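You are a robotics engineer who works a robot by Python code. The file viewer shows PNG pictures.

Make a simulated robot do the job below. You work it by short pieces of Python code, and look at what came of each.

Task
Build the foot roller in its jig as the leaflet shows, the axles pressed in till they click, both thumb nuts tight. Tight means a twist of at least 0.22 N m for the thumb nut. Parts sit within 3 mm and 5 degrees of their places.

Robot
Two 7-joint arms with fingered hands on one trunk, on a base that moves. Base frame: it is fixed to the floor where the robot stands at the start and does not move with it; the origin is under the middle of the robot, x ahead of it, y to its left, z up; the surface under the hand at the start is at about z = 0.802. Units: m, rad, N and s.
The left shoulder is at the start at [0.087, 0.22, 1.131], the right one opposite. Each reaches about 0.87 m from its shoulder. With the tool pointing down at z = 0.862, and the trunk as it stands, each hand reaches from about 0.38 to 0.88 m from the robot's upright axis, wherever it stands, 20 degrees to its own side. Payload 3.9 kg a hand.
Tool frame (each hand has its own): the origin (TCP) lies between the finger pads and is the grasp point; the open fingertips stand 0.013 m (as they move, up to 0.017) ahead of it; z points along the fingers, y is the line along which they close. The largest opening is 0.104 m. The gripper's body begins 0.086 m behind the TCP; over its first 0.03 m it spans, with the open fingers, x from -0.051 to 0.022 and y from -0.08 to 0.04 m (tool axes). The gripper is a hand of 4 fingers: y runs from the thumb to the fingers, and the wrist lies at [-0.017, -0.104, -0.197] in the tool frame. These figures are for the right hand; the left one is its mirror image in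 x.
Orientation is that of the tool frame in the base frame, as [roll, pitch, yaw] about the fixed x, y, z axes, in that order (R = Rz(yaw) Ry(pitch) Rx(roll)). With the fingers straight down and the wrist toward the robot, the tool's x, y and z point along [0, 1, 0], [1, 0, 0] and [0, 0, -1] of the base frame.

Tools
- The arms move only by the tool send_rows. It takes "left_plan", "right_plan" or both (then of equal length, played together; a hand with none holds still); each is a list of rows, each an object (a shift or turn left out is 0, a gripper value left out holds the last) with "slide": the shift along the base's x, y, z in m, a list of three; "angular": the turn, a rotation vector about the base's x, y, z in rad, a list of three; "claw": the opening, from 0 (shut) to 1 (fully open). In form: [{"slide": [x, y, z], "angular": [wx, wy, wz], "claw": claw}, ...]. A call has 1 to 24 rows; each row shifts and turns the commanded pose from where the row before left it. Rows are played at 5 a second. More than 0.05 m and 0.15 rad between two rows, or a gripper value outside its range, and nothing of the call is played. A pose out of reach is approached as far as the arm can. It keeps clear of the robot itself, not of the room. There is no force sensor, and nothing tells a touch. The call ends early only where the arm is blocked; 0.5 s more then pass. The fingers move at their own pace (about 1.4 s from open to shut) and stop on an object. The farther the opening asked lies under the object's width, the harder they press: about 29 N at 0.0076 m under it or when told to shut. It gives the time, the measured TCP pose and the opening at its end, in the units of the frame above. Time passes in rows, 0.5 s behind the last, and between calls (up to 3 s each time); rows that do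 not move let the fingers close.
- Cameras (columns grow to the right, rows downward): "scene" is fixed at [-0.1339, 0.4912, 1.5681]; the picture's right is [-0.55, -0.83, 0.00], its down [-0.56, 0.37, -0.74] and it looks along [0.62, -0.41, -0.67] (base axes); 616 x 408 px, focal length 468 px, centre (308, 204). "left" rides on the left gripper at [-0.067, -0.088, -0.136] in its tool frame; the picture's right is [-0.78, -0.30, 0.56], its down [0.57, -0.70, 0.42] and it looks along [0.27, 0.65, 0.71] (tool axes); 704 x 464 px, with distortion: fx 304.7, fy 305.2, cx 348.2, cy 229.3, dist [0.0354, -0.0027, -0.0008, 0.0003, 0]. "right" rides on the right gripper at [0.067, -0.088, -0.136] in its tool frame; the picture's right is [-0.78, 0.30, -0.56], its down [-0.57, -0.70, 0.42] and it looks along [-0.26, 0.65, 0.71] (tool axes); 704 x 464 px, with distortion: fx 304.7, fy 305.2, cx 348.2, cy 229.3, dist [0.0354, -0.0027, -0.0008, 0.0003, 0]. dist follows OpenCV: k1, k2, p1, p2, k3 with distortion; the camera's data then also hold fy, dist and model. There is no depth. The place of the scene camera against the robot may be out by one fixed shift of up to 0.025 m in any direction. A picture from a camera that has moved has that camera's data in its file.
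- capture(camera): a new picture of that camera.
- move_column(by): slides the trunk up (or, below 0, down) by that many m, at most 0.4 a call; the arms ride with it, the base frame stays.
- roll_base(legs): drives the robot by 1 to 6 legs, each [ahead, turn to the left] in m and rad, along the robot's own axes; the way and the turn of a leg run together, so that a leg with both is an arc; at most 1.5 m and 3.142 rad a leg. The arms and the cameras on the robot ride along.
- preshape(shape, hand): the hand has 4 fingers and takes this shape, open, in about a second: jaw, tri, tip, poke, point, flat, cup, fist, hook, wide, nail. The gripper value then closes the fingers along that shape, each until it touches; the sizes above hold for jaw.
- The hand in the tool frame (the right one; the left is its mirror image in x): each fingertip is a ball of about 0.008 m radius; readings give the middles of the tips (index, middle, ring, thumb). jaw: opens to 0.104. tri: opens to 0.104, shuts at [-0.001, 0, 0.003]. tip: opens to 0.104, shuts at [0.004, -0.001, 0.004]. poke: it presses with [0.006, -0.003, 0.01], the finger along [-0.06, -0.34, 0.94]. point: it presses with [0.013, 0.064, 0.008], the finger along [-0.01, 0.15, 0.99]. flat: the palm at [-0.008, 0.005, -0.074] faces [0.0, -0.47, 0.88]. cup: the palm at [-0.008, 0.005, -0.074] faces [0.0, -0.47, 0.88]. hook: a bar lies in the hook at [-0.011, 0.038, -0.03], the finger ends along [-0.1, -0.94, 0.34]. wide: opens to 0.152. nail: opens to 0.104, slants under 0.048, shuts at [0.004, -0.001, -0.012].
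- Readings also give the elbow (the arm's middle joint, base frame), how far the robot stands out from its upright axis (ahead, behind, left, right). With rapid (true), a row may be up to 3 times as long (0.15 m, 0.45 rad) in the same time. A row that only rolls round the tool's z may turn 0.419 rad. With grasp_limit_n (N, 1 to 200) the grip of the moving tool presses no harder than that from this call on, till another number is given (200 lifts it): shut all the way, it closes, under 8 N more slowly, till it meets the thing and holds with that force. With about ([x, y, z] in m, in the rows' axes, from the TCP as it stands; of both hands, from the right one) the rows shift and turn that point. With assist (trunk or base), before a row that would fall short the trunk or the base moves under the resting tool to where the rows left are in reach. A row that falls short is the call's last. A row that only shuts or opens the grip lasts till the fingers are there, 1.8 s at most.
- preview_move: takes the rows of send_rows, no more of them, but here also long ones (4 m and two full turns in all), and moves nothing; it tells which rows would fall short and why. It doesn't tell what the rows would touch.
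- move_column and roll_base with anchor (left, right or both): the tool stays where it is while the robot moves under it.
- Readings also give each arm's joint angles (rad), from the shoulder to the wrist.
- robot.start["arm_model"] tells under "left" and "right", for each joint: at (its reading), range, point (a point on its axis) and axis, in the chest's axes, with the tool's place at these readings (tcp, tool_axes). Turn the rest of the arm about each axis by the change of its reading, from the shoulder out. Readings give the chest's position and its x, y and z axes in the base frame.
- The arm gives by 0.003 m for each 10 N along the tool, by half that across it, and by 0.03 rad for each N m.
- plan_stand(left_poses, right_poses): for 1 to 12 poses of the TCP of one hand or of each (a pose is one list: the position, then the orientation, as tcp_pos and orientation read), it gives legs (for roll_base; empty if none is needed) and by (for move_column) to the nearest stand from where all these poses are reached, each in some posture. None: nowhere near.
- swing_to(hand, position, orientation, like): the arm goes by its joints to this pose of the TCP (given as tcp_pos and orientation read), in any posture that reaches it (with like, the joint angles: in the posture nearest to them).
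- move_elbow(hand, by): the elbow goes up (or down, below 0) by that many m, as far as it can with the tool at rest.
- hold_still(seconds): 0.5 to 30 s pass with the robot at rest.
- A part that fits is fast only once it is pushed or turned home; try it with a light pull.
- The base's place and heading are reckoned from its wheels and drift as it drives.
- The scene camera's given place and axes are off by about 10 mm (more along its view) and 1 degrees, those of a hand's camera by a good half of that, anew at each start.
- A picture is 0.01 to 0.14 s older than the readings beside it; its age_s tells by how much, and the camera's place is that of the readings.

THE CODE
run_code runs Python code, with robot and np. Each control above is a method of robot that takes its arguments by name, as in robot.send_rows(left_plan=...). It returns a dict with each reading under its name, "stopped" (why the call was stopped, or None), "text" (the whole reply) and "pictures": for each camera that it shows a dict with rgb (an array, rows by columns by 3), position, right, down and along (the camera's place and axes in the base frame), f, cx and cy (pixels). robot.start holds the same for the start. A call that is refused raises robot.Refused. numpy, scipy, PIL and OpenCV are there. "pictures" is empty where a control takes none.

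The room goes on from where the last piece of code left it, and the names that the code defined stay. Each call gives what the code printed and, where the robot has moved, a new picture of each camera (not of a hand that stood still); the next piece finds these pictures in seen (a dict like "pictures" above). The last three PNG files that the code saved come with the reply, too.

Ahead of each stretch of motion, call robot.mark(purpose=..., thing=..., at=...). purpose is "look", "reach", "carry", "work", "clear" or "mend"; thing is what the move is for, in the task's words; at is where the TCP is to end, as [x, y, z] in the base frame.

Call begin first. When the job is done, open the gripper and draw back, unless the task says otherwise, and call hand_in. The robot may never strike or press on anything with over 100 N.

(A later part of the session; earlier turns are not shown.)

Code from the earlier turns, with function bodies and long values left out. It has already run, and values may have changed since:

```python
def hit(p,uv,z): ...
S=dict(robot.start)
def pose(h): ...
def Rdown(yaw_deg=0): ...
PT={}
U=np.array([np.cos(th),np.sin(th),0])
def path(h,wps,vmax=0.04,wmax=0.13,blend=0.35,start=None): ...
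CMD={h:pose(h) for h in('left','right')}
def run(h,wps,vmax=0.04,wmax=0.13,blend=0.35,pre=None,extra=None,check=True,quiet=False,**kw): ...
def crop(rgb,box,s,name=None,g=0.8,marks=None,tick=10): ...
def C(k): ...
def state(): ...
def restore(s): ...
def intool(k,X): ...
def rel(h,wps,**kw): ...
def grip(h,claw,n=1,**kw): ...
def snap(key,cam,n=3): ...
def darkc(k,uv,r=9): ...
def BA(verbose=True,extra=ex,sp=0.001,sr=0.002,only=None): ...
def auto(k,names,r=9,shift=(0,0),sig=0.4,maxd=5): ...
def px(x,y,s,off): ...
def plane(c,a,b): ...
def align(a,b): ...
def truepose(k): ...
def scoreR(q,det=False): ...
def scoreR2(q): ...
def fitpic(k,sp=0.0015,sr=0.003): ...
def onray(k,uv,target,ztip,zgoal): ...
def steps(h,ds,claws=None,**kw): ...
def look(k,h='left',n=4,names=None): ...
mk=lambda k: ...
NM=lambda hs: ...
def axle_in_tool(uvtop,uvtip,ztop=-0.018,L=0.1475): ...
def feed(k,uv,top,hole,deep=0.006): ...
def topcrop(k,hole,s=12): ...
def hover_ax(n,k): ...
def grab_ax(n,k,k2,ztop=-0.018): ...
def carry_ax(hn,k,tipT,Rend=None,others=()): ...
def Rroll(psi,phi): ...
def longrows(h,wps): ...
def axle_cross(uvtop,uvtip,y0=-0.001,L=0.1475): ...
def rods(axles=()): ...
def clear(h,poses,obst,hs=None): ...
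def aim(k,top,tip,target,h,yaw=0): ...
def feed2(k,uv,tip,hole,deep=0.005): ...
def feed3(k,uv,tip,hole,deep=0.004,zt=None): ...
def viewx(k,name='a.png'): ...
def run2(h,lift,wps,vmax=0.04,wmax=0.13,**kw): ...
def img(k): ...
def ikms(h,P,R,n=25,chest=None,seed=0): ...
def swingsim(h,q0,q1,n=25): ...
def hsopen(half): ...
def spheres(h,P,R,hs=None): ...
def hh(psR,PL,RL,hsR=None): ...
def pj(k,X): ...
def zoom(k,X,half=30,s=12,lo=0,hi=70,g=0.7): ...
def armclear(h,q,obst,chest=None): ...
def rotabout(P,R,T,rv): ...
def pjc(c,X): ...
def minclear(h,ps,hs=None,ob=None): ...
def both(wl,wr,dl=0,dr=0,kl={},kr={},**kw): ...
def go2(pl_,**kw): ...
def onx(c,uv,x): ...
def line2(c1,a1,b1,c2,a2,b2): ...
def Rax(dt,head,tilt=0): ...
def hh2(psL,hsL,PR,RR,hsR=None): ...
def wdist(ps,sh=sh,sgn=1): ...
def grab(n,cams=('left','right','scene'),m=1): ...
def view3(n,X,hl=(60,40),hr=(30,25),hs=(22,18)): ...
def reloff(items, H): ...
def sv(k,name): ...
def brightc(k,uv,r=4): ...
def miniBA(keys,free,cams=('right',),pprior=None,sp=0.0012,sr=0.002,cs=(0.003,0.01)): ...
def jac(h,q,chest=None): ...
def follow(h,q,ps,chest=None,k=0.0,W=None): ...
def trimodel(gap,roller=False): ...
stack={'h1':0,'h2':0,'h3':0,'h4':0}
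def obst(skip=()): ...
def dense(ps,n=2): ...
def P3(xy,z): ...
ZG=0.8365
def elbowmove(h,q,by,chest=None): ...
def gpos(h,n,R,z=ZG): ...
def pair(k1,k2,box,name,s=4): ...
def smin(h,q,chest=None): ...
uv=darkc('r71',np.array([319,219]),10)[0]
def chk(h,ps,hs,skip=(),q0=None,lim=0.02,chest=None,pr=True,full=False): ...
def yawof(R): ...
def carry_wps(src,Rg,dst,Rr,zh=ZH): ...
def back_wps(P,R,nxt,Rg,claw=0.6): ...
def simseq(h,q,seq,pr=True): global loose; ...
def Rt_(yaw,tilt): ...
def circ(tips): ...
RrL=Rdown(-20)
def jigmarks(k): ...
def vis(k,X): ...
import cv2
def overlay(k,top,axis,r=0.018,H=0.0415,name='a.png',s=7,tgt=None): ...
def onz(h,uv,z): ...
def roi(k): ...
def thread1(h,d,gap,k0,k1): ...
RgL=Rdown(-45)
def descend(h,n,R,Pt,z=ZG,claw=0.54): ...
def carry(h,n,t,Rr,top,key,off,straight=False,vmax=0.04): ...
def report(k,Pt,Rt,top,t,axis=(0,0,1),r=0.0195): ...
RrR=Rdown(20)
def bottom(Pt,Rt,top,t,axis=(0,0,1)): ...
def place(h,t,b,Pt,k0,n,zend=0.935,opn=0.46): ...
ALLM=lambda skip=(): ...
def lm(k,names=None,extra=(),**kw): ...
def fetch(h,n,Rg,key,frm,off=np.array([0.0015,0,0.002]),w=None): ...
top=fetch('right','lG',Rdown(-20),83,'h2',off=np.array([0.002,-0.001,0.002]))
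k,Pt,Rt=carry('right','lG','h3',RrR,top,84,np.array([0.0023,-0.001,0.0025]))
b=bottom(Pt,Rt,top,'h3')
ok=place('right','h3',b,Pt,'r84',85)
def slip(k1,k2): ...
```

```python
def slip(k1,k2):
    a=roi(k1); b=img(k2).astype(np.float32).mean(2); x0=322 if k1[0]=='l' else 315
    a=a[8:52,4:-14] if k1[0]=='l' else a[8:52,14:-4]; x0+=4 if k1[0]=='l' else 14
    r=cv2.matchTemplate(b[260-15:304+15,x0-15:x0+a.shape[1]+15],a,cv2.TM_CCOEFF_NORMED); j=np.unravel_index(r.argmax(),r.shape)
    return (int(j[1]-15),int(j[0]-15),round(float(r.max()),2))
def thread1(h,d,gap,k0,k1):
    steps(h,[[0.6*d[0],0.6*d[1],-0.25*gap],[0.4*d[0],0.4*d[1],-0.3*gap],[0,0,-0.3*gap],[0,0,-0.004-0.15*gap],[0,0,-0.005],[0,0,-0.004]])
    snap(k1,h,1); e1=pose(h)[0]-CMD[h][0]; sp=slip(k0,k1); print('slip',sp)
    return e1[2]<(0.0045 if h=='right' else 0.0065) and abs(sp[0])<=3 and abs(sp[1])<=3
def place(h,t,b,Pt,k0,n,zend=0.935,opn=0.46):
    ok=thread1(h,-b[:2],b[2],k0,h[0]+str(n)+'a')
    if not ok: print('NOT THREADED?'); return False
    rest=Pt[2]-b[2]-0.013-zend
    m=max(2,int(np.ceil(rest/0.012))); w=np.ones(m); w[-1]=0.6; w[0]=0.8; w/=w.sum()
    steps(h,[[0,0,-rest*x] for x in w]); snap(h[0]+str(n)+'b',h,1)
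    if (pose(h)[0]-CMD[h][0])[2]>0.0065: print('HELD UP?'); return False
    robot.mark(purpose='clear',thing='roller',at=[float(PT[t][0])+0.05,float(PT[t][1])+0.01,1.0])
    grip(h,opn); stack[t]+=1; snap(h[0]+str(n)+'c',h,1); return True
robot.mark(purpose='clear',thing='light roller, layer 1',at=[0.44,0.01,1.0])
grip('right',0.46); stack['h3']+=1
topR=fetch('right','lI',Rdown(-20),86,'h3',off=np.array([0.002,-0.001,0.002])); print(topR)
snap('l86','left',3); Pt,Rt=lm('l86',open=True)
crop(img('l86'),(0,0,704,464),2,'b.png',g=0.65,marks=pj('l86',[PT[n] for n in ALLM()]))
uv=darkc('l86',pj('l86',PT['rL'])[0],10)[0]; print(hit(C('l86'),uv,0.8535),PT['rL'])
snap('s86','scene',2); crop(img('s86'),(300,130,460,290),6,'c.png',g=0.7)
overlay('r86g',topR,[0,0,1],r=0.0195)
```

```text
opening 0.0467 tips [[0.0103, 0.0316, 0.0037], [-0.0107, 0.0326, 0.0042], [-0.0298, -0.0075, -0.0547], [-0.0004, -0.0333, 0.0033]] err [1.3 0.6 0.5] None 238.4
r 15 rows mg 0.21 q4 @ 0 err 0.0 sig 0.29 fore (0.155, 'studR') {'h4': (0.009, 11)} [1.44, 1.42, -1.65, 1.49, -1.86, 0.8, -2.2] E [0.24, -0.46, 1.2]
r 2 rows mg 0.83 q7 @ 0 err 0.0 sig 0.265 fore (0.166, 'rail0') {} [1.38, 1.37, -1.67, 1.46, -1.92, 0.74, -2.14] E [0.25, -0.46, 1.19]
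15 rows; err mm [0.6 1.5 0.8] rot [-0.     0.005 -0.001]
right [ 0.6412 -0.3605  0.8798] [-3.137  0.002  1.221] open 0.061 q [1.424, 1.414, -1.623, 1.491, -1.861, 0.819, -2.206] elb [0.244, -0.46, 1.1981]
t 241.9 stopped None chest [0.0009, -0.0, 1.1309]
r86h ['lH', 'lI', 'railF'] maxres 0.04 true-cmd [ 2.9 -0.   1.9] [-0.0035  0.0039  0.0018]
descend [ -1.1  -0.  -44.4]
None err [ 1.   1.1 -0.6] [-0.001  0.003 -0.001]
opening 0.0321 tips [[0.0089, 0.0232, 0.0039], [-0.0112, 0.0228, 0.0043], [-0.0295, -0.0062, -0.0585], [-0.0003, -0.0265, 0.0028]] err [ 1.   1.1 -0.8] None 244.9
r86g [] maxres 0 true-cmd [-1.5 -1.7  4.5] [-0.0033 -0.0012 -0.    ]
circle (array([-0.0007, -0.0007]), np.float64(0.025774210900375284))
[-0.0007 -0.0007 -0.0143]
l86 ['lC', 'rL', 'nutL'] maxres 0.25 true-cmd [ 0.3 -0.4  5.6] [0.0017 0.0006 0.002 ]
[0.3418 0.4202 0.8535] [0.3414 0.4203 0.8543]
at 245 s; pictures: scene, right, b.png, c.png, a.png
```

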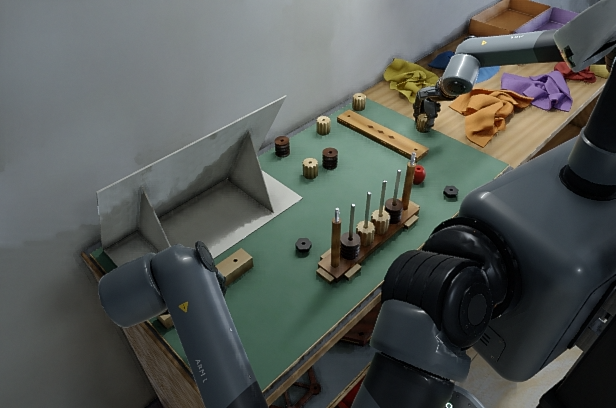

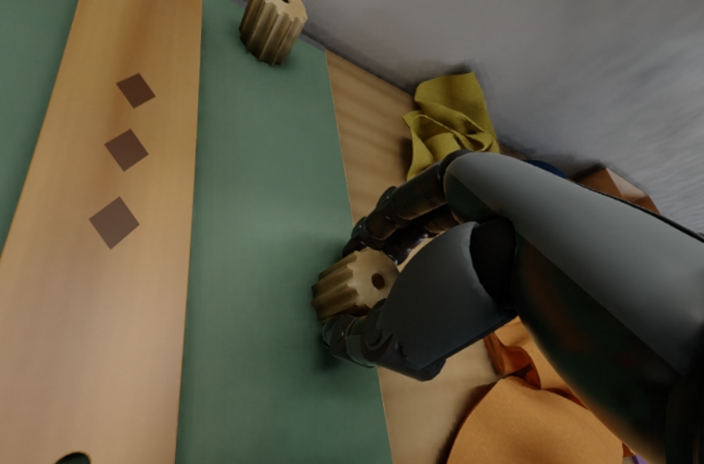

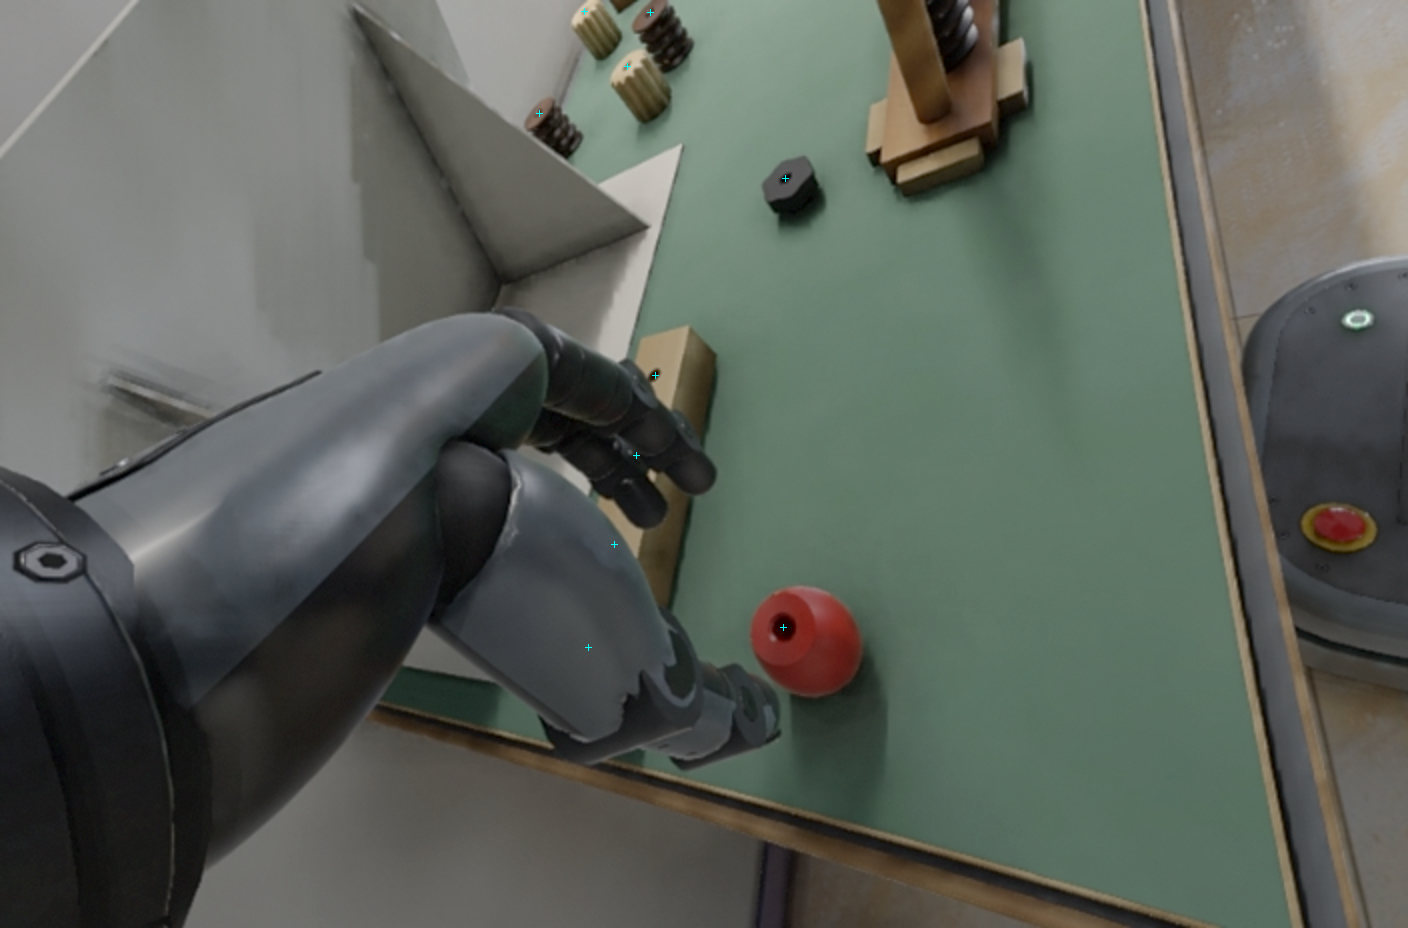

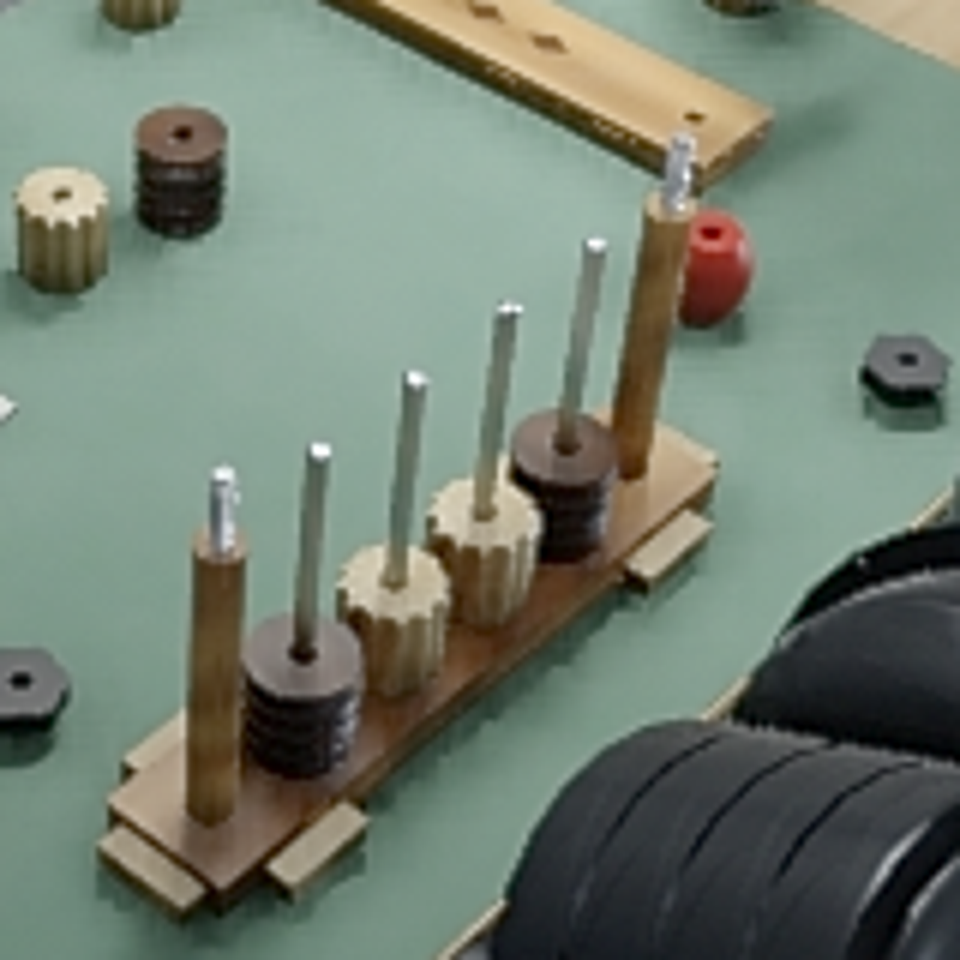

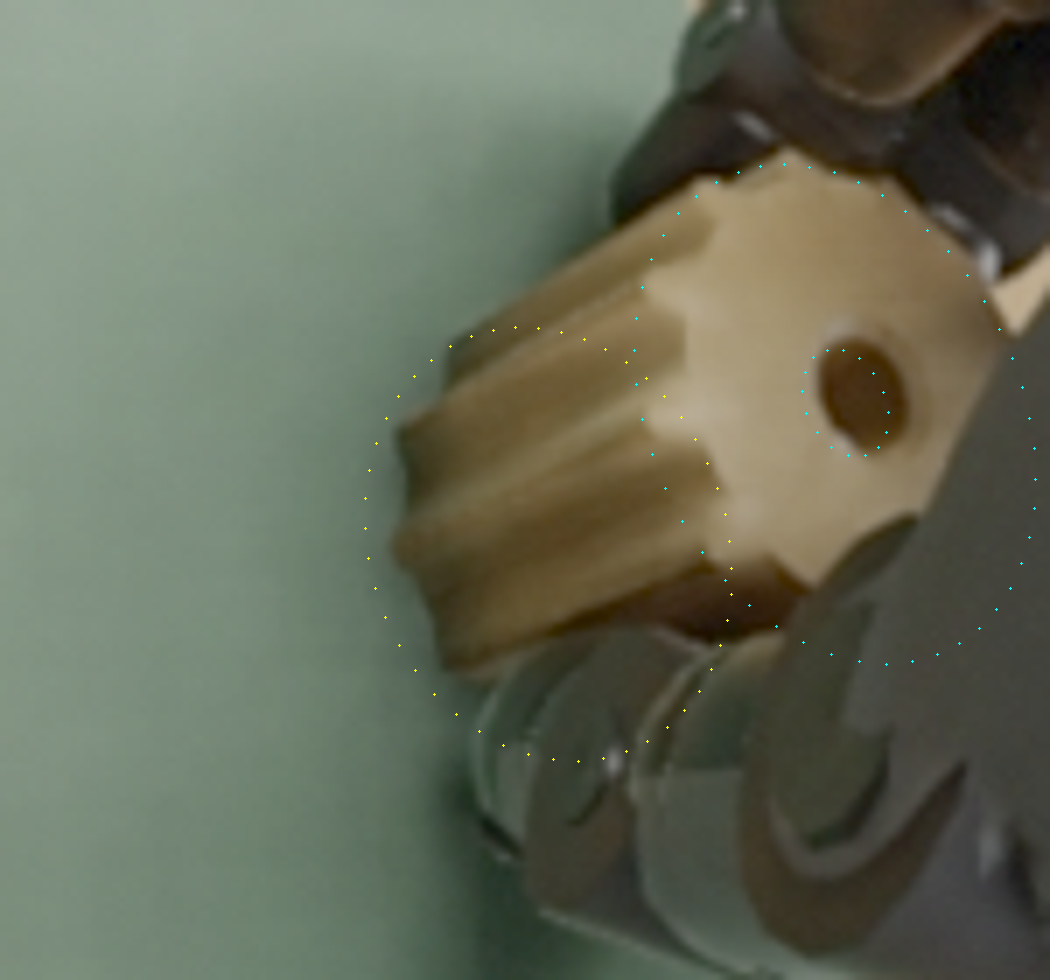

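```python
top=np.array([-0.0006,-0.0007,-0.0168])
robot.mark(purpose='carry',thing='light roller, layer 2',at=[0.373,0.094,0.935])
k,Pt,Rt=carry('right','lI','h1',RrR,top,87,np.array([0.002,-0.001,0.003]))
bot=report(k,Pt,Rt,top,'h1')
```

```text
r 17 rows mg 0.42 q4 @ 16 err 0.0 sig 0.282 fore (0.144, 'studR') {'table': (-0.002, 26), 'h1': (0.009, 38)} [1.89, 0.75, -1.36, 2.1, -1.83, 1.33, -1.64] E [0.35, -0.28, 1.27]
17 rows; err mm [-0.8  1.5 -0.4] rot [-0.     0.001  0.002]
right [0.3704 0.0975 1.0003] [-3.141  0.     1.922] open 0.0315 q [1.906, 0.744, -1.374, 2.093, -1.831, 1.312, -1.641] elb [0.346, -0.2802, 1.2759]
t 248.8 stopped None chest [0.0012, 0.0001, 1.1314]
0.0315 (array([-0.0005, -0.0014]), np.float64(0.025145139868949663))
r87 ['nutL', 'ab1', 'ab2', 'ab3', 'ab4', 'railN', 'dia2', 'dia3'] maxres 0.64 true-cmd [ 1.4 -0.7  1.2] [ 0.0024 -0.0022  0.0046]
bottom - axle top [-0.5  0.4  9.6] lean deg [-0.1 -0.1]
at 249 s; pictures: scene, right, a.png, b.png, c.png
```

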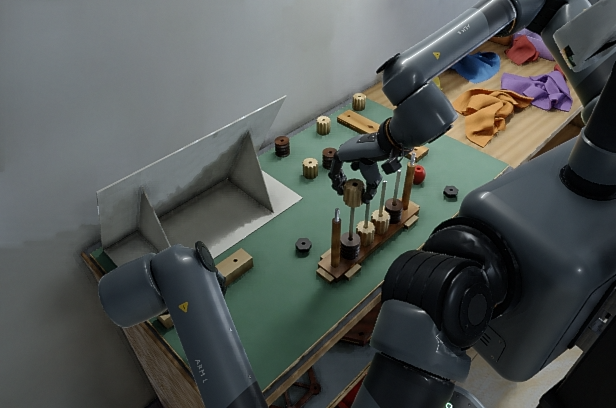

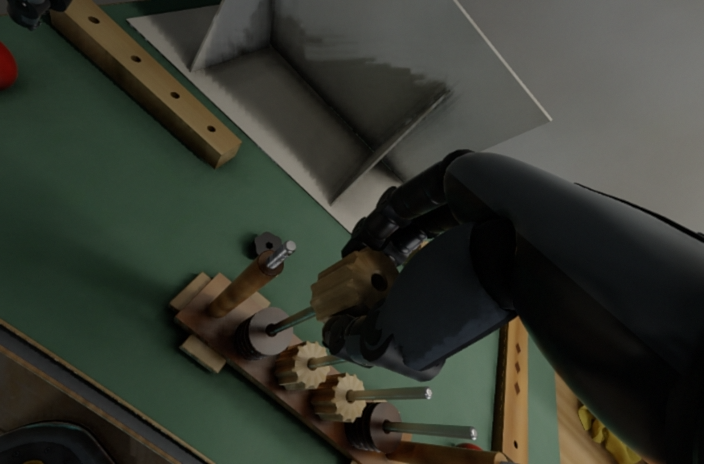

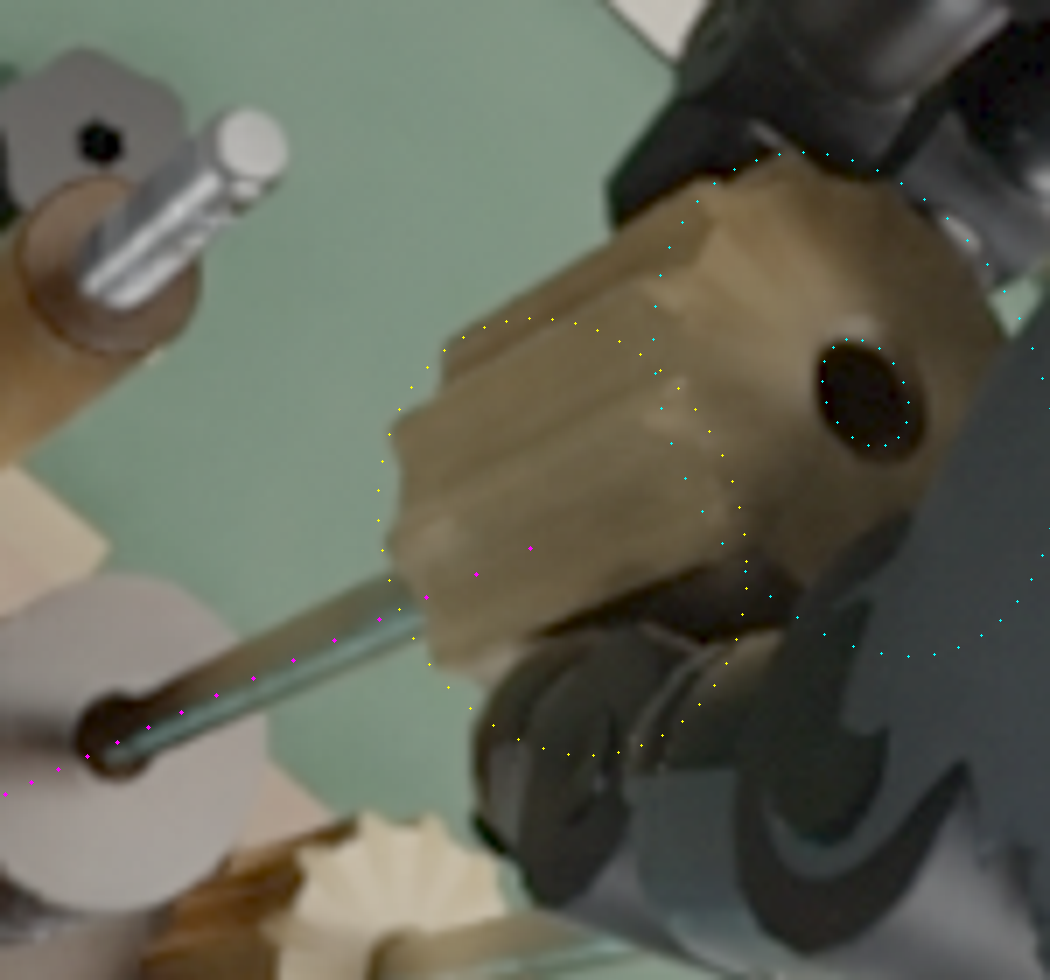

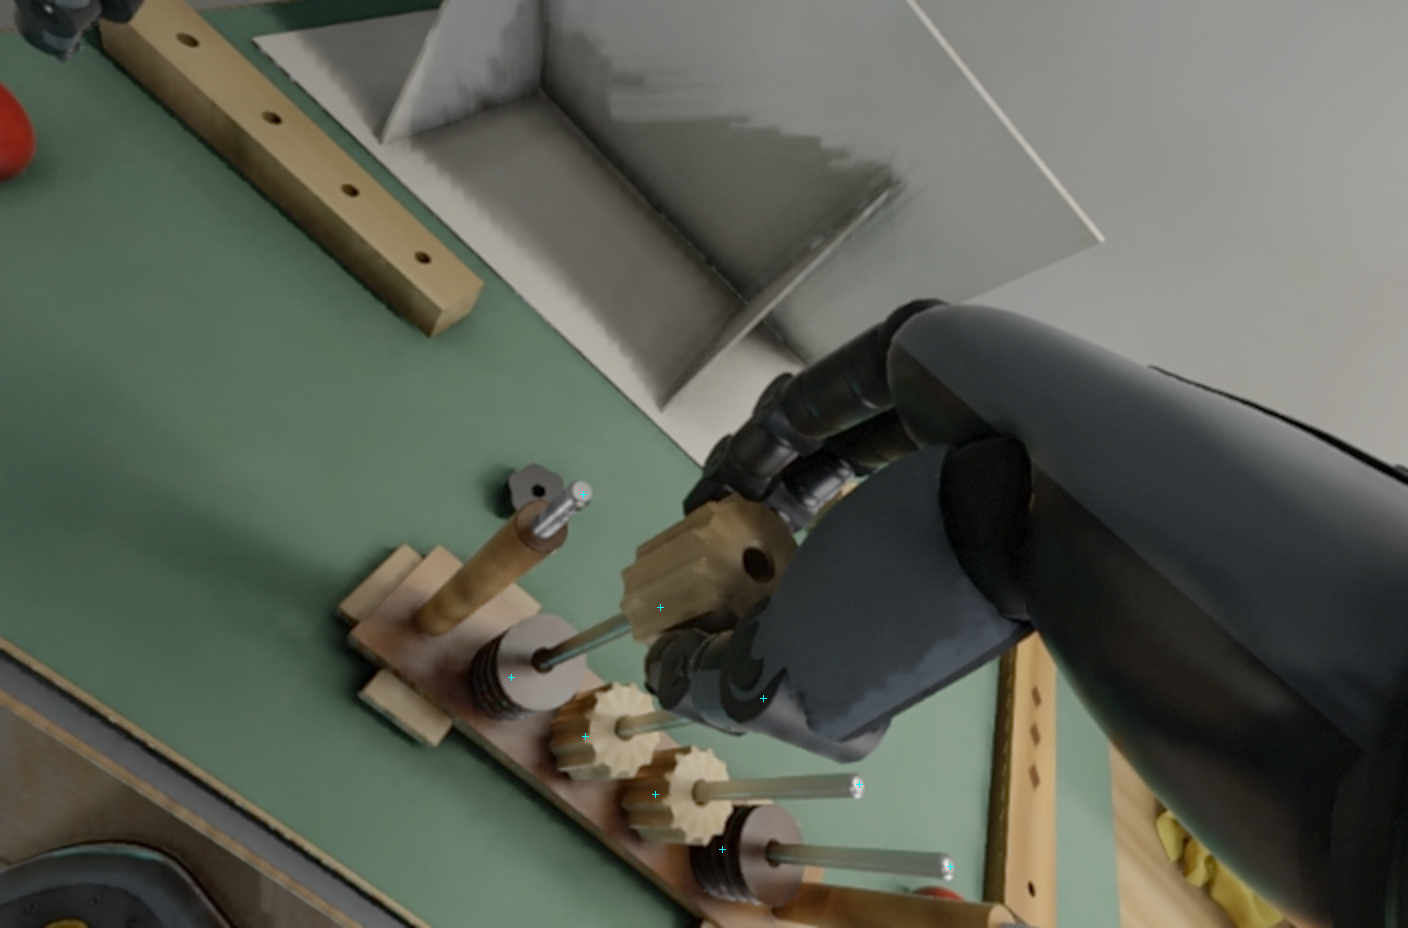

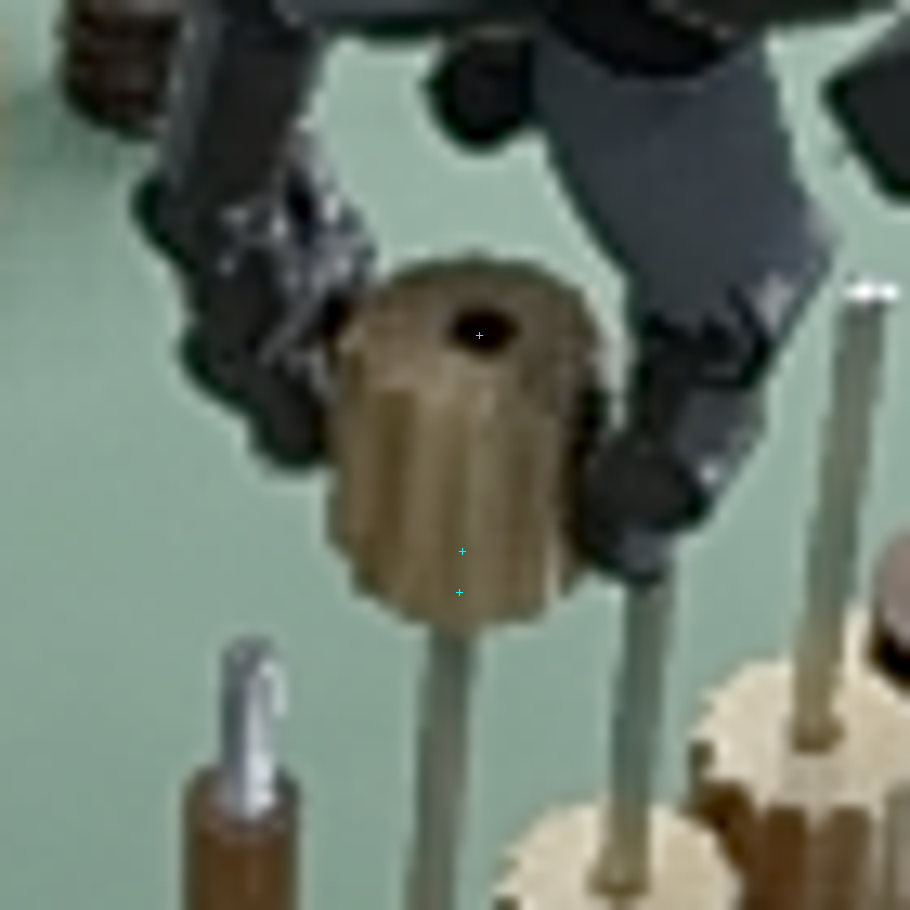

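```python
b=bottom(Pt,Rt,top,'h1'); b[:2]*=0.3
ok=place('right','h1',b,Pt,'r87',88,zend=0.932); print(ok); assert ok
topR=fetch('right','rR',Rdown(15),89,'h1',off=np.array([0.002,-0.001,0.002])); print(topR)
rb=[0.0135,0.018,0.0195,0.018,0.0135]
overlay('r89g',topR,[0,0,1],r=rb)
robot.mark(purpose='reach',thing='red roller, layer 2',at=[0.341,0.42,ZG])
PT['rL']=np.array([0.3417,0.4202,0.8535]); snap('l89','left',2); Pt,Rt=lm('l89',open=True)
P=CMD['left'][0]; off=Pt-P; off[2]=0.0045
tg=P3(PT['rL'],ZG)-RgL.apply([0.0008,0.0005,0])-off
run('left',[(P3(tg,0.875),RgL,0.56),(tg,RgL,0.54)],vmax=0.014)
grip('left',0.0,grasp_limit_n=10)
snap('l89g','left',2); Pt,Rt=lm('l89g',ALLM(['rL'])); cc=circ(np.array(S['left_fingertips'])); print(cc)
topL=np.array([cc[0][0],cc[0][1],-(0.8535-Pt[2])]); print(topL)
overlay('l89g',topL,[0,0,1],r=rb,name='b.png')
```

```text
bottom - axle top [-0.5  0.4  8.8]
err mm [1.7 1.1 0.7] rot [-0.     0.001  0.002] pos [0.373  0.097  0.9796] open 0.0314 None 250.5
slip (0, 0, 0.99)
err mm [2.5 0.8 1.4] rot [-0.     0.001  0.002] pos [0.3738 0.0967 0.9322] open 0.0314 None 251.9
opening 0.0475 tips [[0.0104, 0.0321, 0.0048], [-0.0104, 0.0321, 0.004], [-0.0291, -0.008, -0.0549], [-0.0004, -0.0327, 0.0031]] err [2.6 0.8 1.2] None 253.3
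True
r 13 rows mg 0.32 q4 @ 11 err 0.0 sig 0.261 fore (0.108, 'studR') {'h2': (0.009, 11)} [1.46, 1.62, -1.63, 2.19, -2.0, 0.73, -2.27] E [0.19, -0.48, 1.22]
r 2 rows mg 0.34 q4 @ 0 err 0.0 sig 0.248 fore (0.105, 'studR') {} [1.39, 1.55, -1.66, 2.16, -2.15, 0.69, -2.16] E [0.21, -0.48, 1.2]
13 rows; err mm [ 0.9  1.  -0.6] rot [-0.003  0.003  0.   ]
right [ 0.4801 -0.1909  0.8784] [-3.138  0.002  1.833] open 0.059 q [1.463, 1.604, -1.632, 2.182, -2.002, 0.731, -2.267] elb [0.1941, -0.4853, 1.2193]
t 256.5 stopped None chest [0.0007, -0.0004, 1.1325]
r89h ['dD', 'lB', 'lC', 'rR'] maxres 0.25 true-cmd [ 2.8 -0.1  1.8] [-0.0042  0.0029  0.0003]
descend [ -1.5  -0.3 -44.3]
None err [0.7 0.4 0. ] [-0.003  0.003  0.   ]
opening 0.0317 tips [[0.0088, 0.0219, 0.0039], [-0.0112, 0.0224, 0.0041], [-0.0302, -0.0068, -0.0605], [-0.0003, -0.026, 0.0032]] err [0.6 0.3 0.1] None 259.8
r89g ['dD', 'lB', 'lH', 'railF'] maxres 0.35 true-cmd [ 2.8 -0.9  1.1] [-0.0026  0.0031  0.0004]
circle (array([-0.0018, -0.0009]), np.float64(0.025138277464935747))
[-0.0018 -0.0009 -0.0177]
l89 ['lC', 'rL', 'nutL'] maxres 0.27 true-cmd [ 0.2 -0.4  5.5] [0.0014 0.0004 0.002 ]
7 rows; err mm [-1.1  1.2  3.8] rot [0.    0.002 0.006]
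left [0.3395 0.4216 0.8358] [-3.14   0.001  0.791] open 0.0584 q [-0.593, 0.773, 0.599, 2.281, 1.468, -1.405, -0.74] elb [-0.0599, 0.4236, 0.9707]
t 261.6 stopped None chest [0.0008, -0.0006, 1.1326]
opening 0.0293 tips [[-0.0084, 0.0219, 0.0052], [0.0105, 0.0208, 0.0035], [0.0301, -0.0071, -0.0609], [-0.0004, -0.0267, 0.0034]] err [-1.3  1.3  3.9] None 263.5
l89g ['nutL', 'ab4'] maxres 0.32 true-cmd [-0.4 -0.5  4.2] [-0.0019  0.0013  0.0035]
(array([-0.0003, -0.0017]), np.float64(0.024976290800713466))
[-0.0003 -0.0017 -0.0173]
at 264 s; pictures: scene, right, left, a.png, b.png
```

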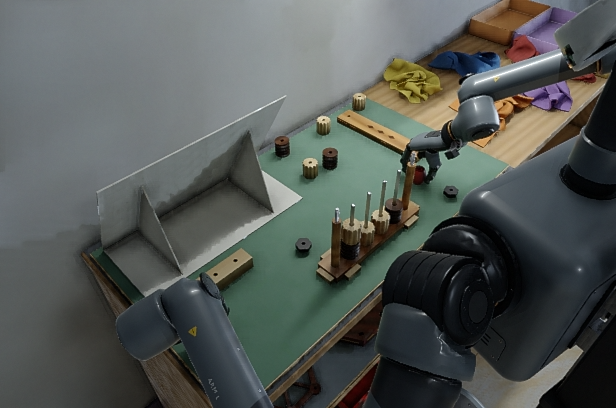

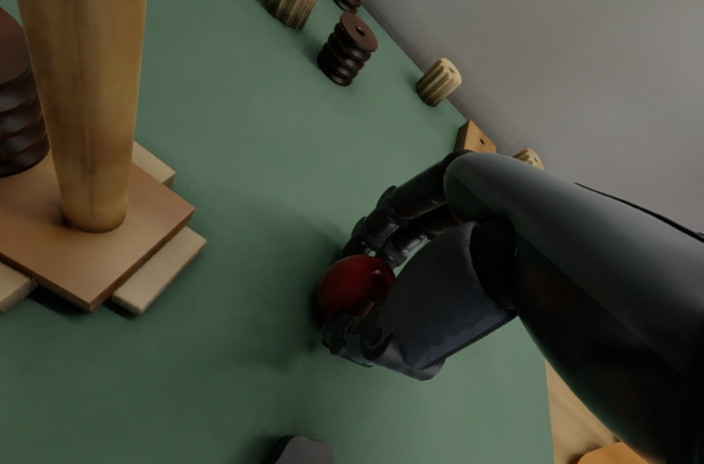

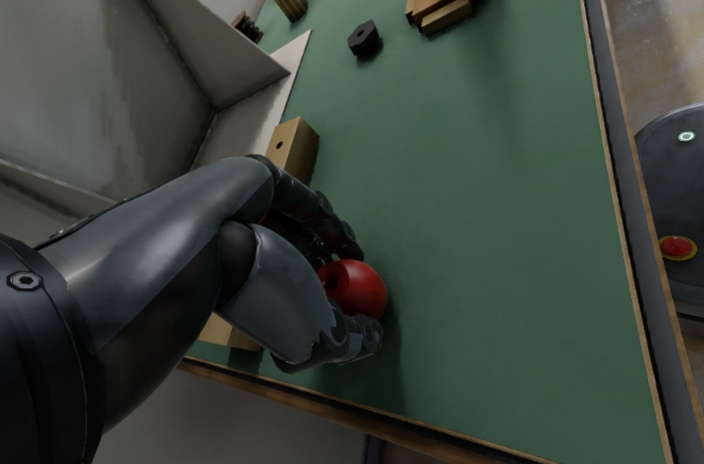

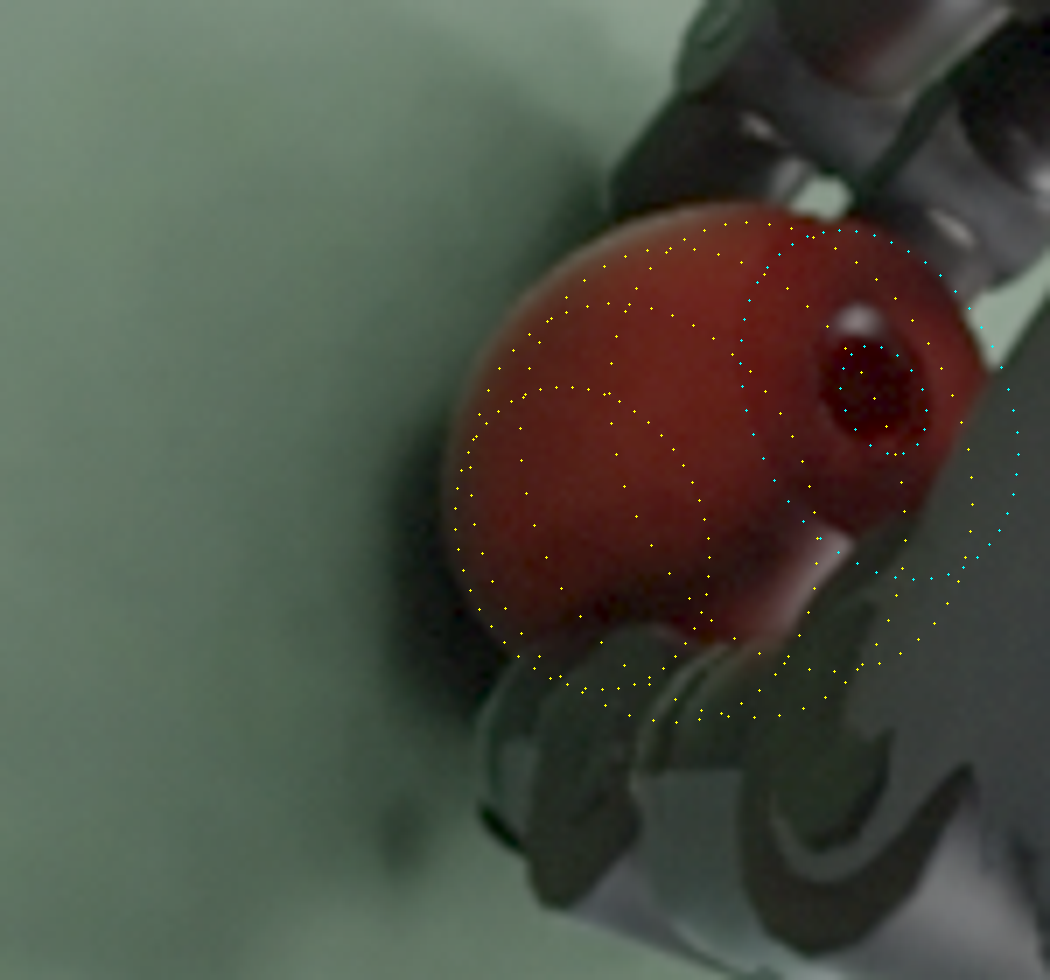

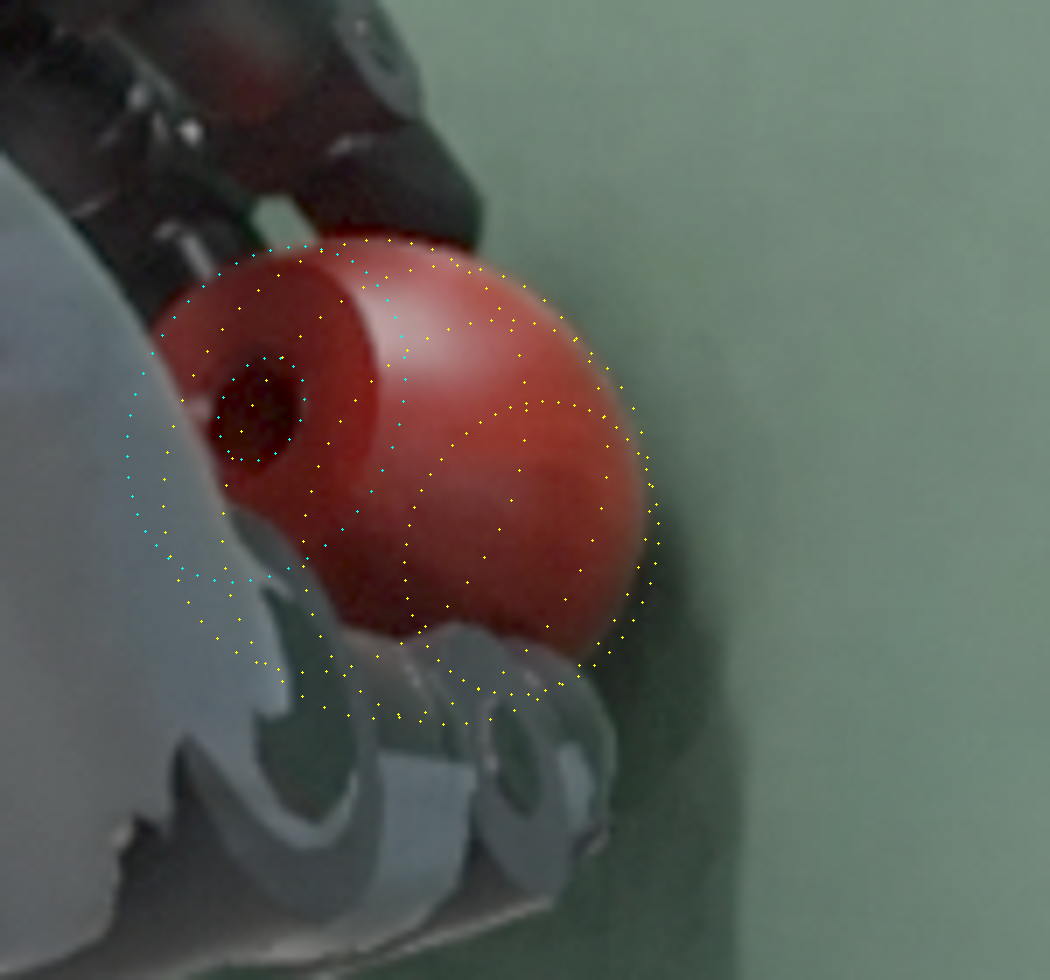

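```python
print(topL, topR, RgL.as_euler('xyz',degrees=True), RrL.as_euler('xyz',degrees=True), RrR.as_euler('xyz',degrees=True), rb)
topL2=np.array([0.0002,-0.0017,-0.0173]); topR2=np.array([-0.001,0.0,-0.0175])
offL=np.array([0.0005,-0.0028,0.0037])
P,R=CMD['left']
dst=PT['h3']-RrL.apply([topL2[0],topL2[1],0])-offL
zh=0.968+0.011+(topL2[2]+0.0415)-offL[2]
wL=[(P+np.array([0.01,-0.003,0.055]),R,0),(np.array([0.46,0.36,0.98]),Rdown(-40),0),(np.array([0.505,0.17,1.02]),Rdown(-28),0),(P3(dst+0.055*U,zh+0.015),Rdown(-21),0),(P3(dst,zh),RrL,0)]
_,ps=path('left',wL)
o=chk('left',ps,trimodel(0.036,True),['rL'],full=True,lim=0.02)
print(dst,zh)
# distance between the two hands
def hands_gap(psl,psr,gl=0.036,gr=0.036):
    out=[]
    n=max(len(psl),len(psr))
    for i in range(n):
        a=psl[min(i,len(psl)-1)]; b=psr[min(i,len(psr)-1)]
        A=trimodel(gl,True); B=trimodel(gr,True)
        ca=a[0]+a[1].apply(A[:,:3]); cb=b[0]+b[1].apply(B[:,:3]*[-1,1,1])
        out.append((np.linalg.norm(ca[:,None]-cb[None],axis=2)-A[:,3][:,None]-B[:,3][None]).min())
    return np.round(out,3)
print(hands_gap(ps,[CMD['right']]))
```

```text
[-0.0003 -0.0017 -0.0173] [-0.0018 -0.0009 -0.0177] [180.   0.  45.] [180.   0.  70.] [-180.    0.  110.] [0.0135, 0.018, 0.0195, 0.018, 0.0135]
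l 17 rows mg 0.0 q4 @ 15 err 0.03 sig 0.317 fore (0.109, 'studL') {'table': (-0.004, 26), 'h3': (0.008, 34)} [0.97, 0.81, -0.88, 2.51, 0.81, -1.81, 1.32] E [0.32, 0.37, 1.05]
[0.3941 0.0025 0.8268] 0.9995
[0.505 0.502 0.495 0.484 0.472 0.463 0.448 0.42  0.39  0.36  0.331 0.298 0.26  0.22  0.181 0.145 0.12  0.113]
at 264 s; pictures: none, as the robot has not moved
```

```python
def planL(yaw,t='h3',tilt=0):
    Rr=Rdown(yaw)
    P,R=CMD['left']
    dst=PT[t]-Rr.apply([topL2[0],topL2[1],0])-offL
    zh=0.968+0.011+(topL2[2]+0.0415)-offL[2]
    f=lambda a: Rdown(-45+(yaw+45)*a)
    w=[(P+np.array([0.01,-0.003,0.055]),R,0),(np.array([0.46,0.36,0.98]),f(0.15),0),(np.array([0.505,0.17,1.02]),f(0.6),0),(P3(dst+0.055*U,zh+0.015),f(0.97),0),(P3(dst,zh),Rr,0)]
    return w,dst,zh,Rr
for yaw in (-20,-10,0,10,20,30):
    w,dst,zh,Rr=planL(yaw); print(yaw)
    _,ps=path('left',w)
    o=chk('left',ps,trimodel(0.036,True),['rL'],full=True,lim=0.012)
    _,p2=path('left',[(P3(dst,0.932),Rr,0)],start=ps[-1]); chk('left',p2,trimodel(0.046),['rL','h3'],o[0],lim=0.02)
```

```text
-20
l 17 rows mg 0.0 q4 @ 15 err 0.03 sig 0.32 fore (0.109, 'studL') {'table': (-0.004, 26), 'h3': (0.008, 34)} [0.97, 0.81, -0.88, 2.51, 0.81, -1.81, 1.32] E [0.32, 0.37, 1.05]
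l 3 rows mg 0.0 q4 @ 0 err 0.031 sig 0.418 fore (0.066, 'studL') {'h2': (0.016, 12)} [0.82, 0.81, -1.06, 2.51, 0.54, -1.7, 1.28] E [0.29, 0.38, 1.01]
-10
l 17 rows mg 0.0 q4 @ 15 err 0.023 sig 0.312 fore (0.106, 'studL') {'table': (-0.004, 26), 'h3': (0.008, 34)} [1.02, 0.75, -0.93, 2.51, 0.79, -1.93, 1.5] E [0.33, 0.36, 1.05]
l 3 rows mg 0.0 q4 @ 0 err 0.023 sig 0.422 fore (0.067, 'studL') {'h2': (0.014, 12)} [0.89, 0.77, -1.12, 2.51, 0.53, -1.82, 1.49] E [0.3, 0.37, 1.02]
0
l 17 rows mg 0.0 q6 @ 15 err 0.013 sig 0.304 fore (0.105, 'studL') {'table': (-0.004, 26), 'h3': (0.008, 36)} [1.09, 0.71, -0.99, 2.51, 0.81, -2.01, 1.71] E [0.34, 0.34, 1.06]
l 3 rows mg 0.0 q4 @ 0 err 0.015 sig 0.423 fore (0.071, 'studL') {'h2': (0.009, 11)} [1.0, 0.75, -1.2, 2.51, 0.58, -1.91, 1.72] E [0.32, 0.36, 1.04]
10
l 17 rows mg 0.0 q6 @ 14 err 0.016 sig 0.296 fore (0.115, 'studL') {'table': (-0.004, 26), 'h3': (0.008, 36)} [1.25, 0.75, -1.08, 2.51, 0.96, -2.01, 1.98] E [0.35, 0.34, 1.11]
l 3 rows mg 0.0 q4 @ 0 err 0.008 sig 0.423 fore (0.086, 'studL') {'h2': (0.004, 11)} [1.2, 0.77, -1.31, 2.51, 0.75, -1.94, 2.02] E [0.34, 0.35, 1.09]
20
l 17 rows mg 0.0 q6 @ 13 err 0.022 sig 0.287 fore (0.122, 'studL') {'table': (-0.004, 26), 'h3': (0.007, 36)} [1.42, 0.76, -1.17, 2.5, 1.13, -2.01, 2.23] E [0.36, 0.33, 1.15]
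l 3 rows mg 0.0 q6 @ 0 err 0.0 sig 0.431 fore (0.102, 'studL') {'h2': (0.001, 11)} [1.37, 0.76, -1.39, 2.49, 0.93, -1.94, 2.28] E [0.36, 0.33, 1.13]
30
l 17 rows mg 0.0 q6 @ 13 err 0.026 sig 0.28 fore (0.128, 'studL') {'table': (-0.004, 26), 'h3': (0.007, 36)} [1.56, 0.76, -1.24, 2.45, 1.3, -2.01, 2.45] E [0.36, 0.31, 1.19]
l 3 rows mg 0.0 q6 @ 0 err 0.0 sig 0.446 fore (0.115, 'studL') {'h2': (0.0, 11)} [1.5, 0.72, -1.44, 2.45, 1.1, -1.95, 2.51] E [0.37, 0.31, 1.16]
at 264 s; pictures: none, as the robot has not moved
```

```python
for yaw in (-60,-70,-80,-100,-115,-130,-145):
    w,dst,zh,Rr=planL(yaw); print(yaw)
    _,ps=path('left',w)
    o=chk('left',ps,trimodel(0.036,True),['rL'],full=True,lim=0.007)
    for ze in (0.955,0.935):
        _,p2=path('left',[(P3(dst,ze),Rr,0)],start=ps[-1]); chk('left',p2,trimodel(0.046),['rL','h3'],o[0],lim=0.02)
    print(hands_gap(ps,[CMD['right']]).min())
w,dst,zh,Rr=planL(-20); rows,ps=path('left',w); print(robot.preview_move(left_plan=rows)['text'][:600])
print({k:np.round(v,4).tolist() for k,v in PT.items()})
```

```text
-60
l 17 rows mg 0.0 q4 @ 16 err 0.01 sig 0.35 fore (0.123, 'studL') {'table': (-0.004, 26)} [0.82, 0.9, -0.64, 2.51, 1.18, -1.44, 0.53] E [0.28, 0.41, 1.04]
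l 2 rows mg 0.0 q4 @ 0 err 0.012 sig 0.395 fore (0.09, 'studL') {'h2': (0.003, 16), 'h4': (-0.001, 1)} [0.73, 0.91, -0.74, 2.51, 1.03, -1.37, 0.49] E [0.27, 0.41, 1.02]
l 3 rows mg 0.0 q4 @ 0 err 0.011 sig 0.388 fore (0.076, 'studL') {'h2': (0.002, 16), 'h4': (-0.007, 2)} [0.68, 0.91, -0.78, 2.51, 0.97, -1.34, 0.47] E [0.26, 0.42, 1.01]
0.097
-70
l 17 rows mg 0.02 q4 @ 16 err 0.0 sig 0.357 fore (0.123, 'studL') {'table': (-0.004, 26)} [0.81, 0.89, -0.6, 2.49, 1.31, -1.41, 0.32] E [0.28, 0.41, 1.04]
l 2 rows mg 0.01 q4 @ 0 err 0.0 sig 0.401 fore (0.092, 'studL') {'h2': (-0.001, 16), 'h4': (-0.0, 1)} [0.72, 0.9, -0.69, 2.5, 1.18, -1.34, 0.28] E [0.27, 0.41, 1.02]
l 3 rows mg 0.01 q4 @ 1 err 0.0 sig 0.393 fore (0.077, 'studL') {'h2': (-0.004, 16), 'h4': (-0.008, 2)} [0.68, 0.9, -0.74, 2.5, 1.12, -1.31, 0.26] E [0.26, 0.42, 1.01]
0.095
-80
l 17 rows mg 0.07 q4 @ 16 err 0.0 sig 0.361 fore (0.121, 'studL') {'table': (-0.004, 26)} [0.82, 0.87, -0.57, 2.44, 1.43, -1.42, 0.11] E [0.29, 0.4, 1.03]
l 2 rows mg 0.06 q4 @ 1 err 0.0 sig 0.426 fore (0.09, 'studL') {'h2': (-0.002, 16), 'h4': (0.003, 6)} [0.72, 0.88, -0.65, 2.45, 1.32, -1.35, 0.07] E [0.27, 0.41, 1.01]
l 3 rows mg 0.07 q4 @ 1 err 0.0 sig 0.416 fore (0.075, 'studL') {'h2': (-0.005, 16), 'h4': (-0.003, 7)} [0.69, 0.88, -0.69, 2.44, 1.26, -1.32, 0.04] E [0.26, 0.41, 1.01]
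0.094
-100
l 17 rows mg 0.2 q4 @ 16 err 0.0 sig 0.366 fore (0.114, 'studL') {'table': (-0.004, 26)} [0.85, 0.8, -0.53, 2.31, 1.65, -1.5, -0.26] E [0.3, 0.38, 1.03]
l 2 rows mg 0.19 q4 @ 1 err 0.0 sig 0.492 fore (0.085, 'studL') {'h2': (0.005, 16), 'h4': (-0.0, 6)} [0.76, 0.8, -0.6, 2.32, 1.56, -1.44, -0.32] E [0.28, 0.39, 1.01]
l 3 rows mg 0.19 q4 @ 1 err 0.0 sig 0.482 fore (0.072, 'studL') {'h2': (0.004, 16), 'h4': (-0.005, 7)} [0.73, 0.81, -0.64, 2.32, 1.52, -1.42, -0.34] E [0.28, 0.39, 1.0]
0.095
-115
l 17 rows mg 0.21 q4 @ 1 err 0.0 sig 0.369 fore (0.108, 'studL') {'table': (-0.004, 26)} [0.89, 0.73, -0.53, 2.21, 1.78, -1.61, -0.5] E [0.31, 0.37, 1.03]
l 2 rows mg 0.29 q4 @ 1 err 0.0 sig 0.504 fore (0.081, 'studL') {'h2': (0.015, 16), 'h4': (0.007, 6)} [0.8, 0.74, -0.6, 2.22, 1.7, -1.56, -0.57] E [0.3, 0.37, 1.01]
l 3 rows mg 0.29 q4 @ 1 err 0.0 sig 0.5 fore (0.068, 'studL') {'h2': (0.014, 16), 'h4': (-0.007, 9)} [0.77, 0.74, -0.63, 2.22, 1.66, -1.53, -0.6] E [0.29, 0.37, 1.0]
0.094
-130
l 18 rows mg 0.21 q4 @ 1 err 0.0 sig 0.37 fore (0.099, 'studL') {'table': (-0.004, 26)} [0.94, 0.66, -0.54, 2.1, 1.88, -1.73, -0.72] E [0.32, 0.35, 1.03]
l 2 rows mg 0.3 q6 @ 0 err 0.0 sig 0.508 fore (0.074, 'studL') {'h4': (0.011, 9)} [0.86, 0.66, -0.6, 2.12, 1.8, -1.69, -0.79] E [0.31, 0.35, 1.01]
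l 3 rows mg 0.29 q6 @ 0 err 0.0 sig 0.505 fore (0.062, 'studL') {'h4': (-0.005, 9)} [0.82, 0.67, -0.63, 2.12, 1.76, -1.67, -0.82] E [0.3, 0.35, 1.0]
0.093
-145
l 19 rows mg 0.1 q6 @ 16 err 0.0 sig 0.372 fore (0.09, 'studL') {'table': (-0.004, 26)} [0.99, 0.59, -0.56, 2.01, 1.96, -1.86, -0.92] E [0.34, 0.32, 1.03]
l 2 rows mg 0.16 q6 @ 0 err 0.0 sig 0.509 fore (0.066, 'studL') {'h4': (0.015, 10)} [0.91, 0.59, -0.62, 2.02, 1.87, -1.82, -0.99] E [0.32, 0.33, 1.01]
l 3 rows mg 0.16 q6 @ 0 err 0.0 sig 0.506 fore (0.056, 'studL') {'h4': (0.003, 10)} [0.88, 0.59, -0.65, 2.02, 1.83, -1.81, -1.02] E [0.32, 0.33, 1.0]
0.093
left hand would fall short: row 17 (row 17: joint 4, 6 at its end (1 is at the shoulder); short by 0.02 m and 0.0 rad; another posture of the arm reaches the last pose; with assist the robot looks for a place from which the rows are in reach)
left fingertips at the last pose, as now bent (base frame): [[0.411, -0.013, 0.999], [0.417, 0.006, 0.999], [0.397, 0.033, 1.063], [0.368, 0.012, 1.0]]
{'ax1': [0.4423, 0.4551, 0.9602], 'ax2': [0.4534, 0.4059, 0.9601], 'ax4': [0.4741, 0.3087, 0.9606], 'dA': [0.7684, 0.0262, 0.8535], 'dD': [0.6553, -0.0508, 0.8536], 'dF': [0.4666, 0.2368, 0.8536], 'h4': [0.4032, -0.0466, 0.8306], 'lB': [0.7885, -0.1201, 0.8534], 'lC': [0.649, 0.0145, 0.8535], 'lE': [0.5276, 0.0347, 0.8532], 'lG': [0.4496, -0.3153, 0.8537], 'nutL': [0.4477, 0.1622, 0.8306], 'rL': [0.3417, 0.4202, 0.8535], 'rR': [0.4812, -0.1929, 0.8532], 'railF': [0.7935, -0.2127, 0.8296], 'railN': [0.565, -0.2642, 0.8299], 'st_br': [0.7689, 0.1183, 0.8126], 'st_fl': [0.4961, 0.4894, 0.8132], 'st_fr': [0.583, 0.0779, 0.8134], 'st_tr': [0.6239, 0.0862, 1.0765], 'studR': [0.4127, -0.0909, 0.9879], 'ab1': [0.4428, 0.4564, 0.8423], 'ab2': [0.4533, 0.4072, 0.8423], 'ab3': [0.464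, 0.358, 0.8421], 'ab4': [0.4746, 0.3089, 0.842], 'ax3': [0.464, 0.3572, 0.9602], 'bc_fl': [0.3828, 0.1653, 0.8275], 'bc_fr': [0.4438, -0.1073, 0.8297], 'bc_nl': [0.3325, 0.1547, 0.829], 'bc_nr': [0.3915, -0.1193, 0.8338], 'dJ': [0.4702, -0.3606, 0.8535], 'dia1': [0.7147, -0.2302, 0.8297], 'dia2': [0.6795, -0.2381, 0.83], 'dia3': [0.644, -0.2462, 0.83], 'h1': [0.3727, 0.0942, 0.8307], 'h2': [0.3829, 0.0474, 0.8306], 'h3': [0.3931, 0.0005, 0.8305], 'lH': [0.8334, -0.2795, 0.8534], 'lI': [0.6426, -0.363, 0.8534], 'nutR': [0.3974, -0.2249, 0.8312], 'studL': [0.3635, 0.1375, 0.9872], 'blk_fr': [0.4985, 0.2832, 0.8412], 'blk_nr': [0.463, 0.2756, 0.8425], 'th2': [0.3829, 0.0474, 0.9684], 'th3': [0.3931, 0.0005, 0.9683], 'th1': [0.3727, 0.0942, 0.9685], 'th4': [0.4032, -0.0466, 0.9684]}
at 264 s; pictures: scene
```

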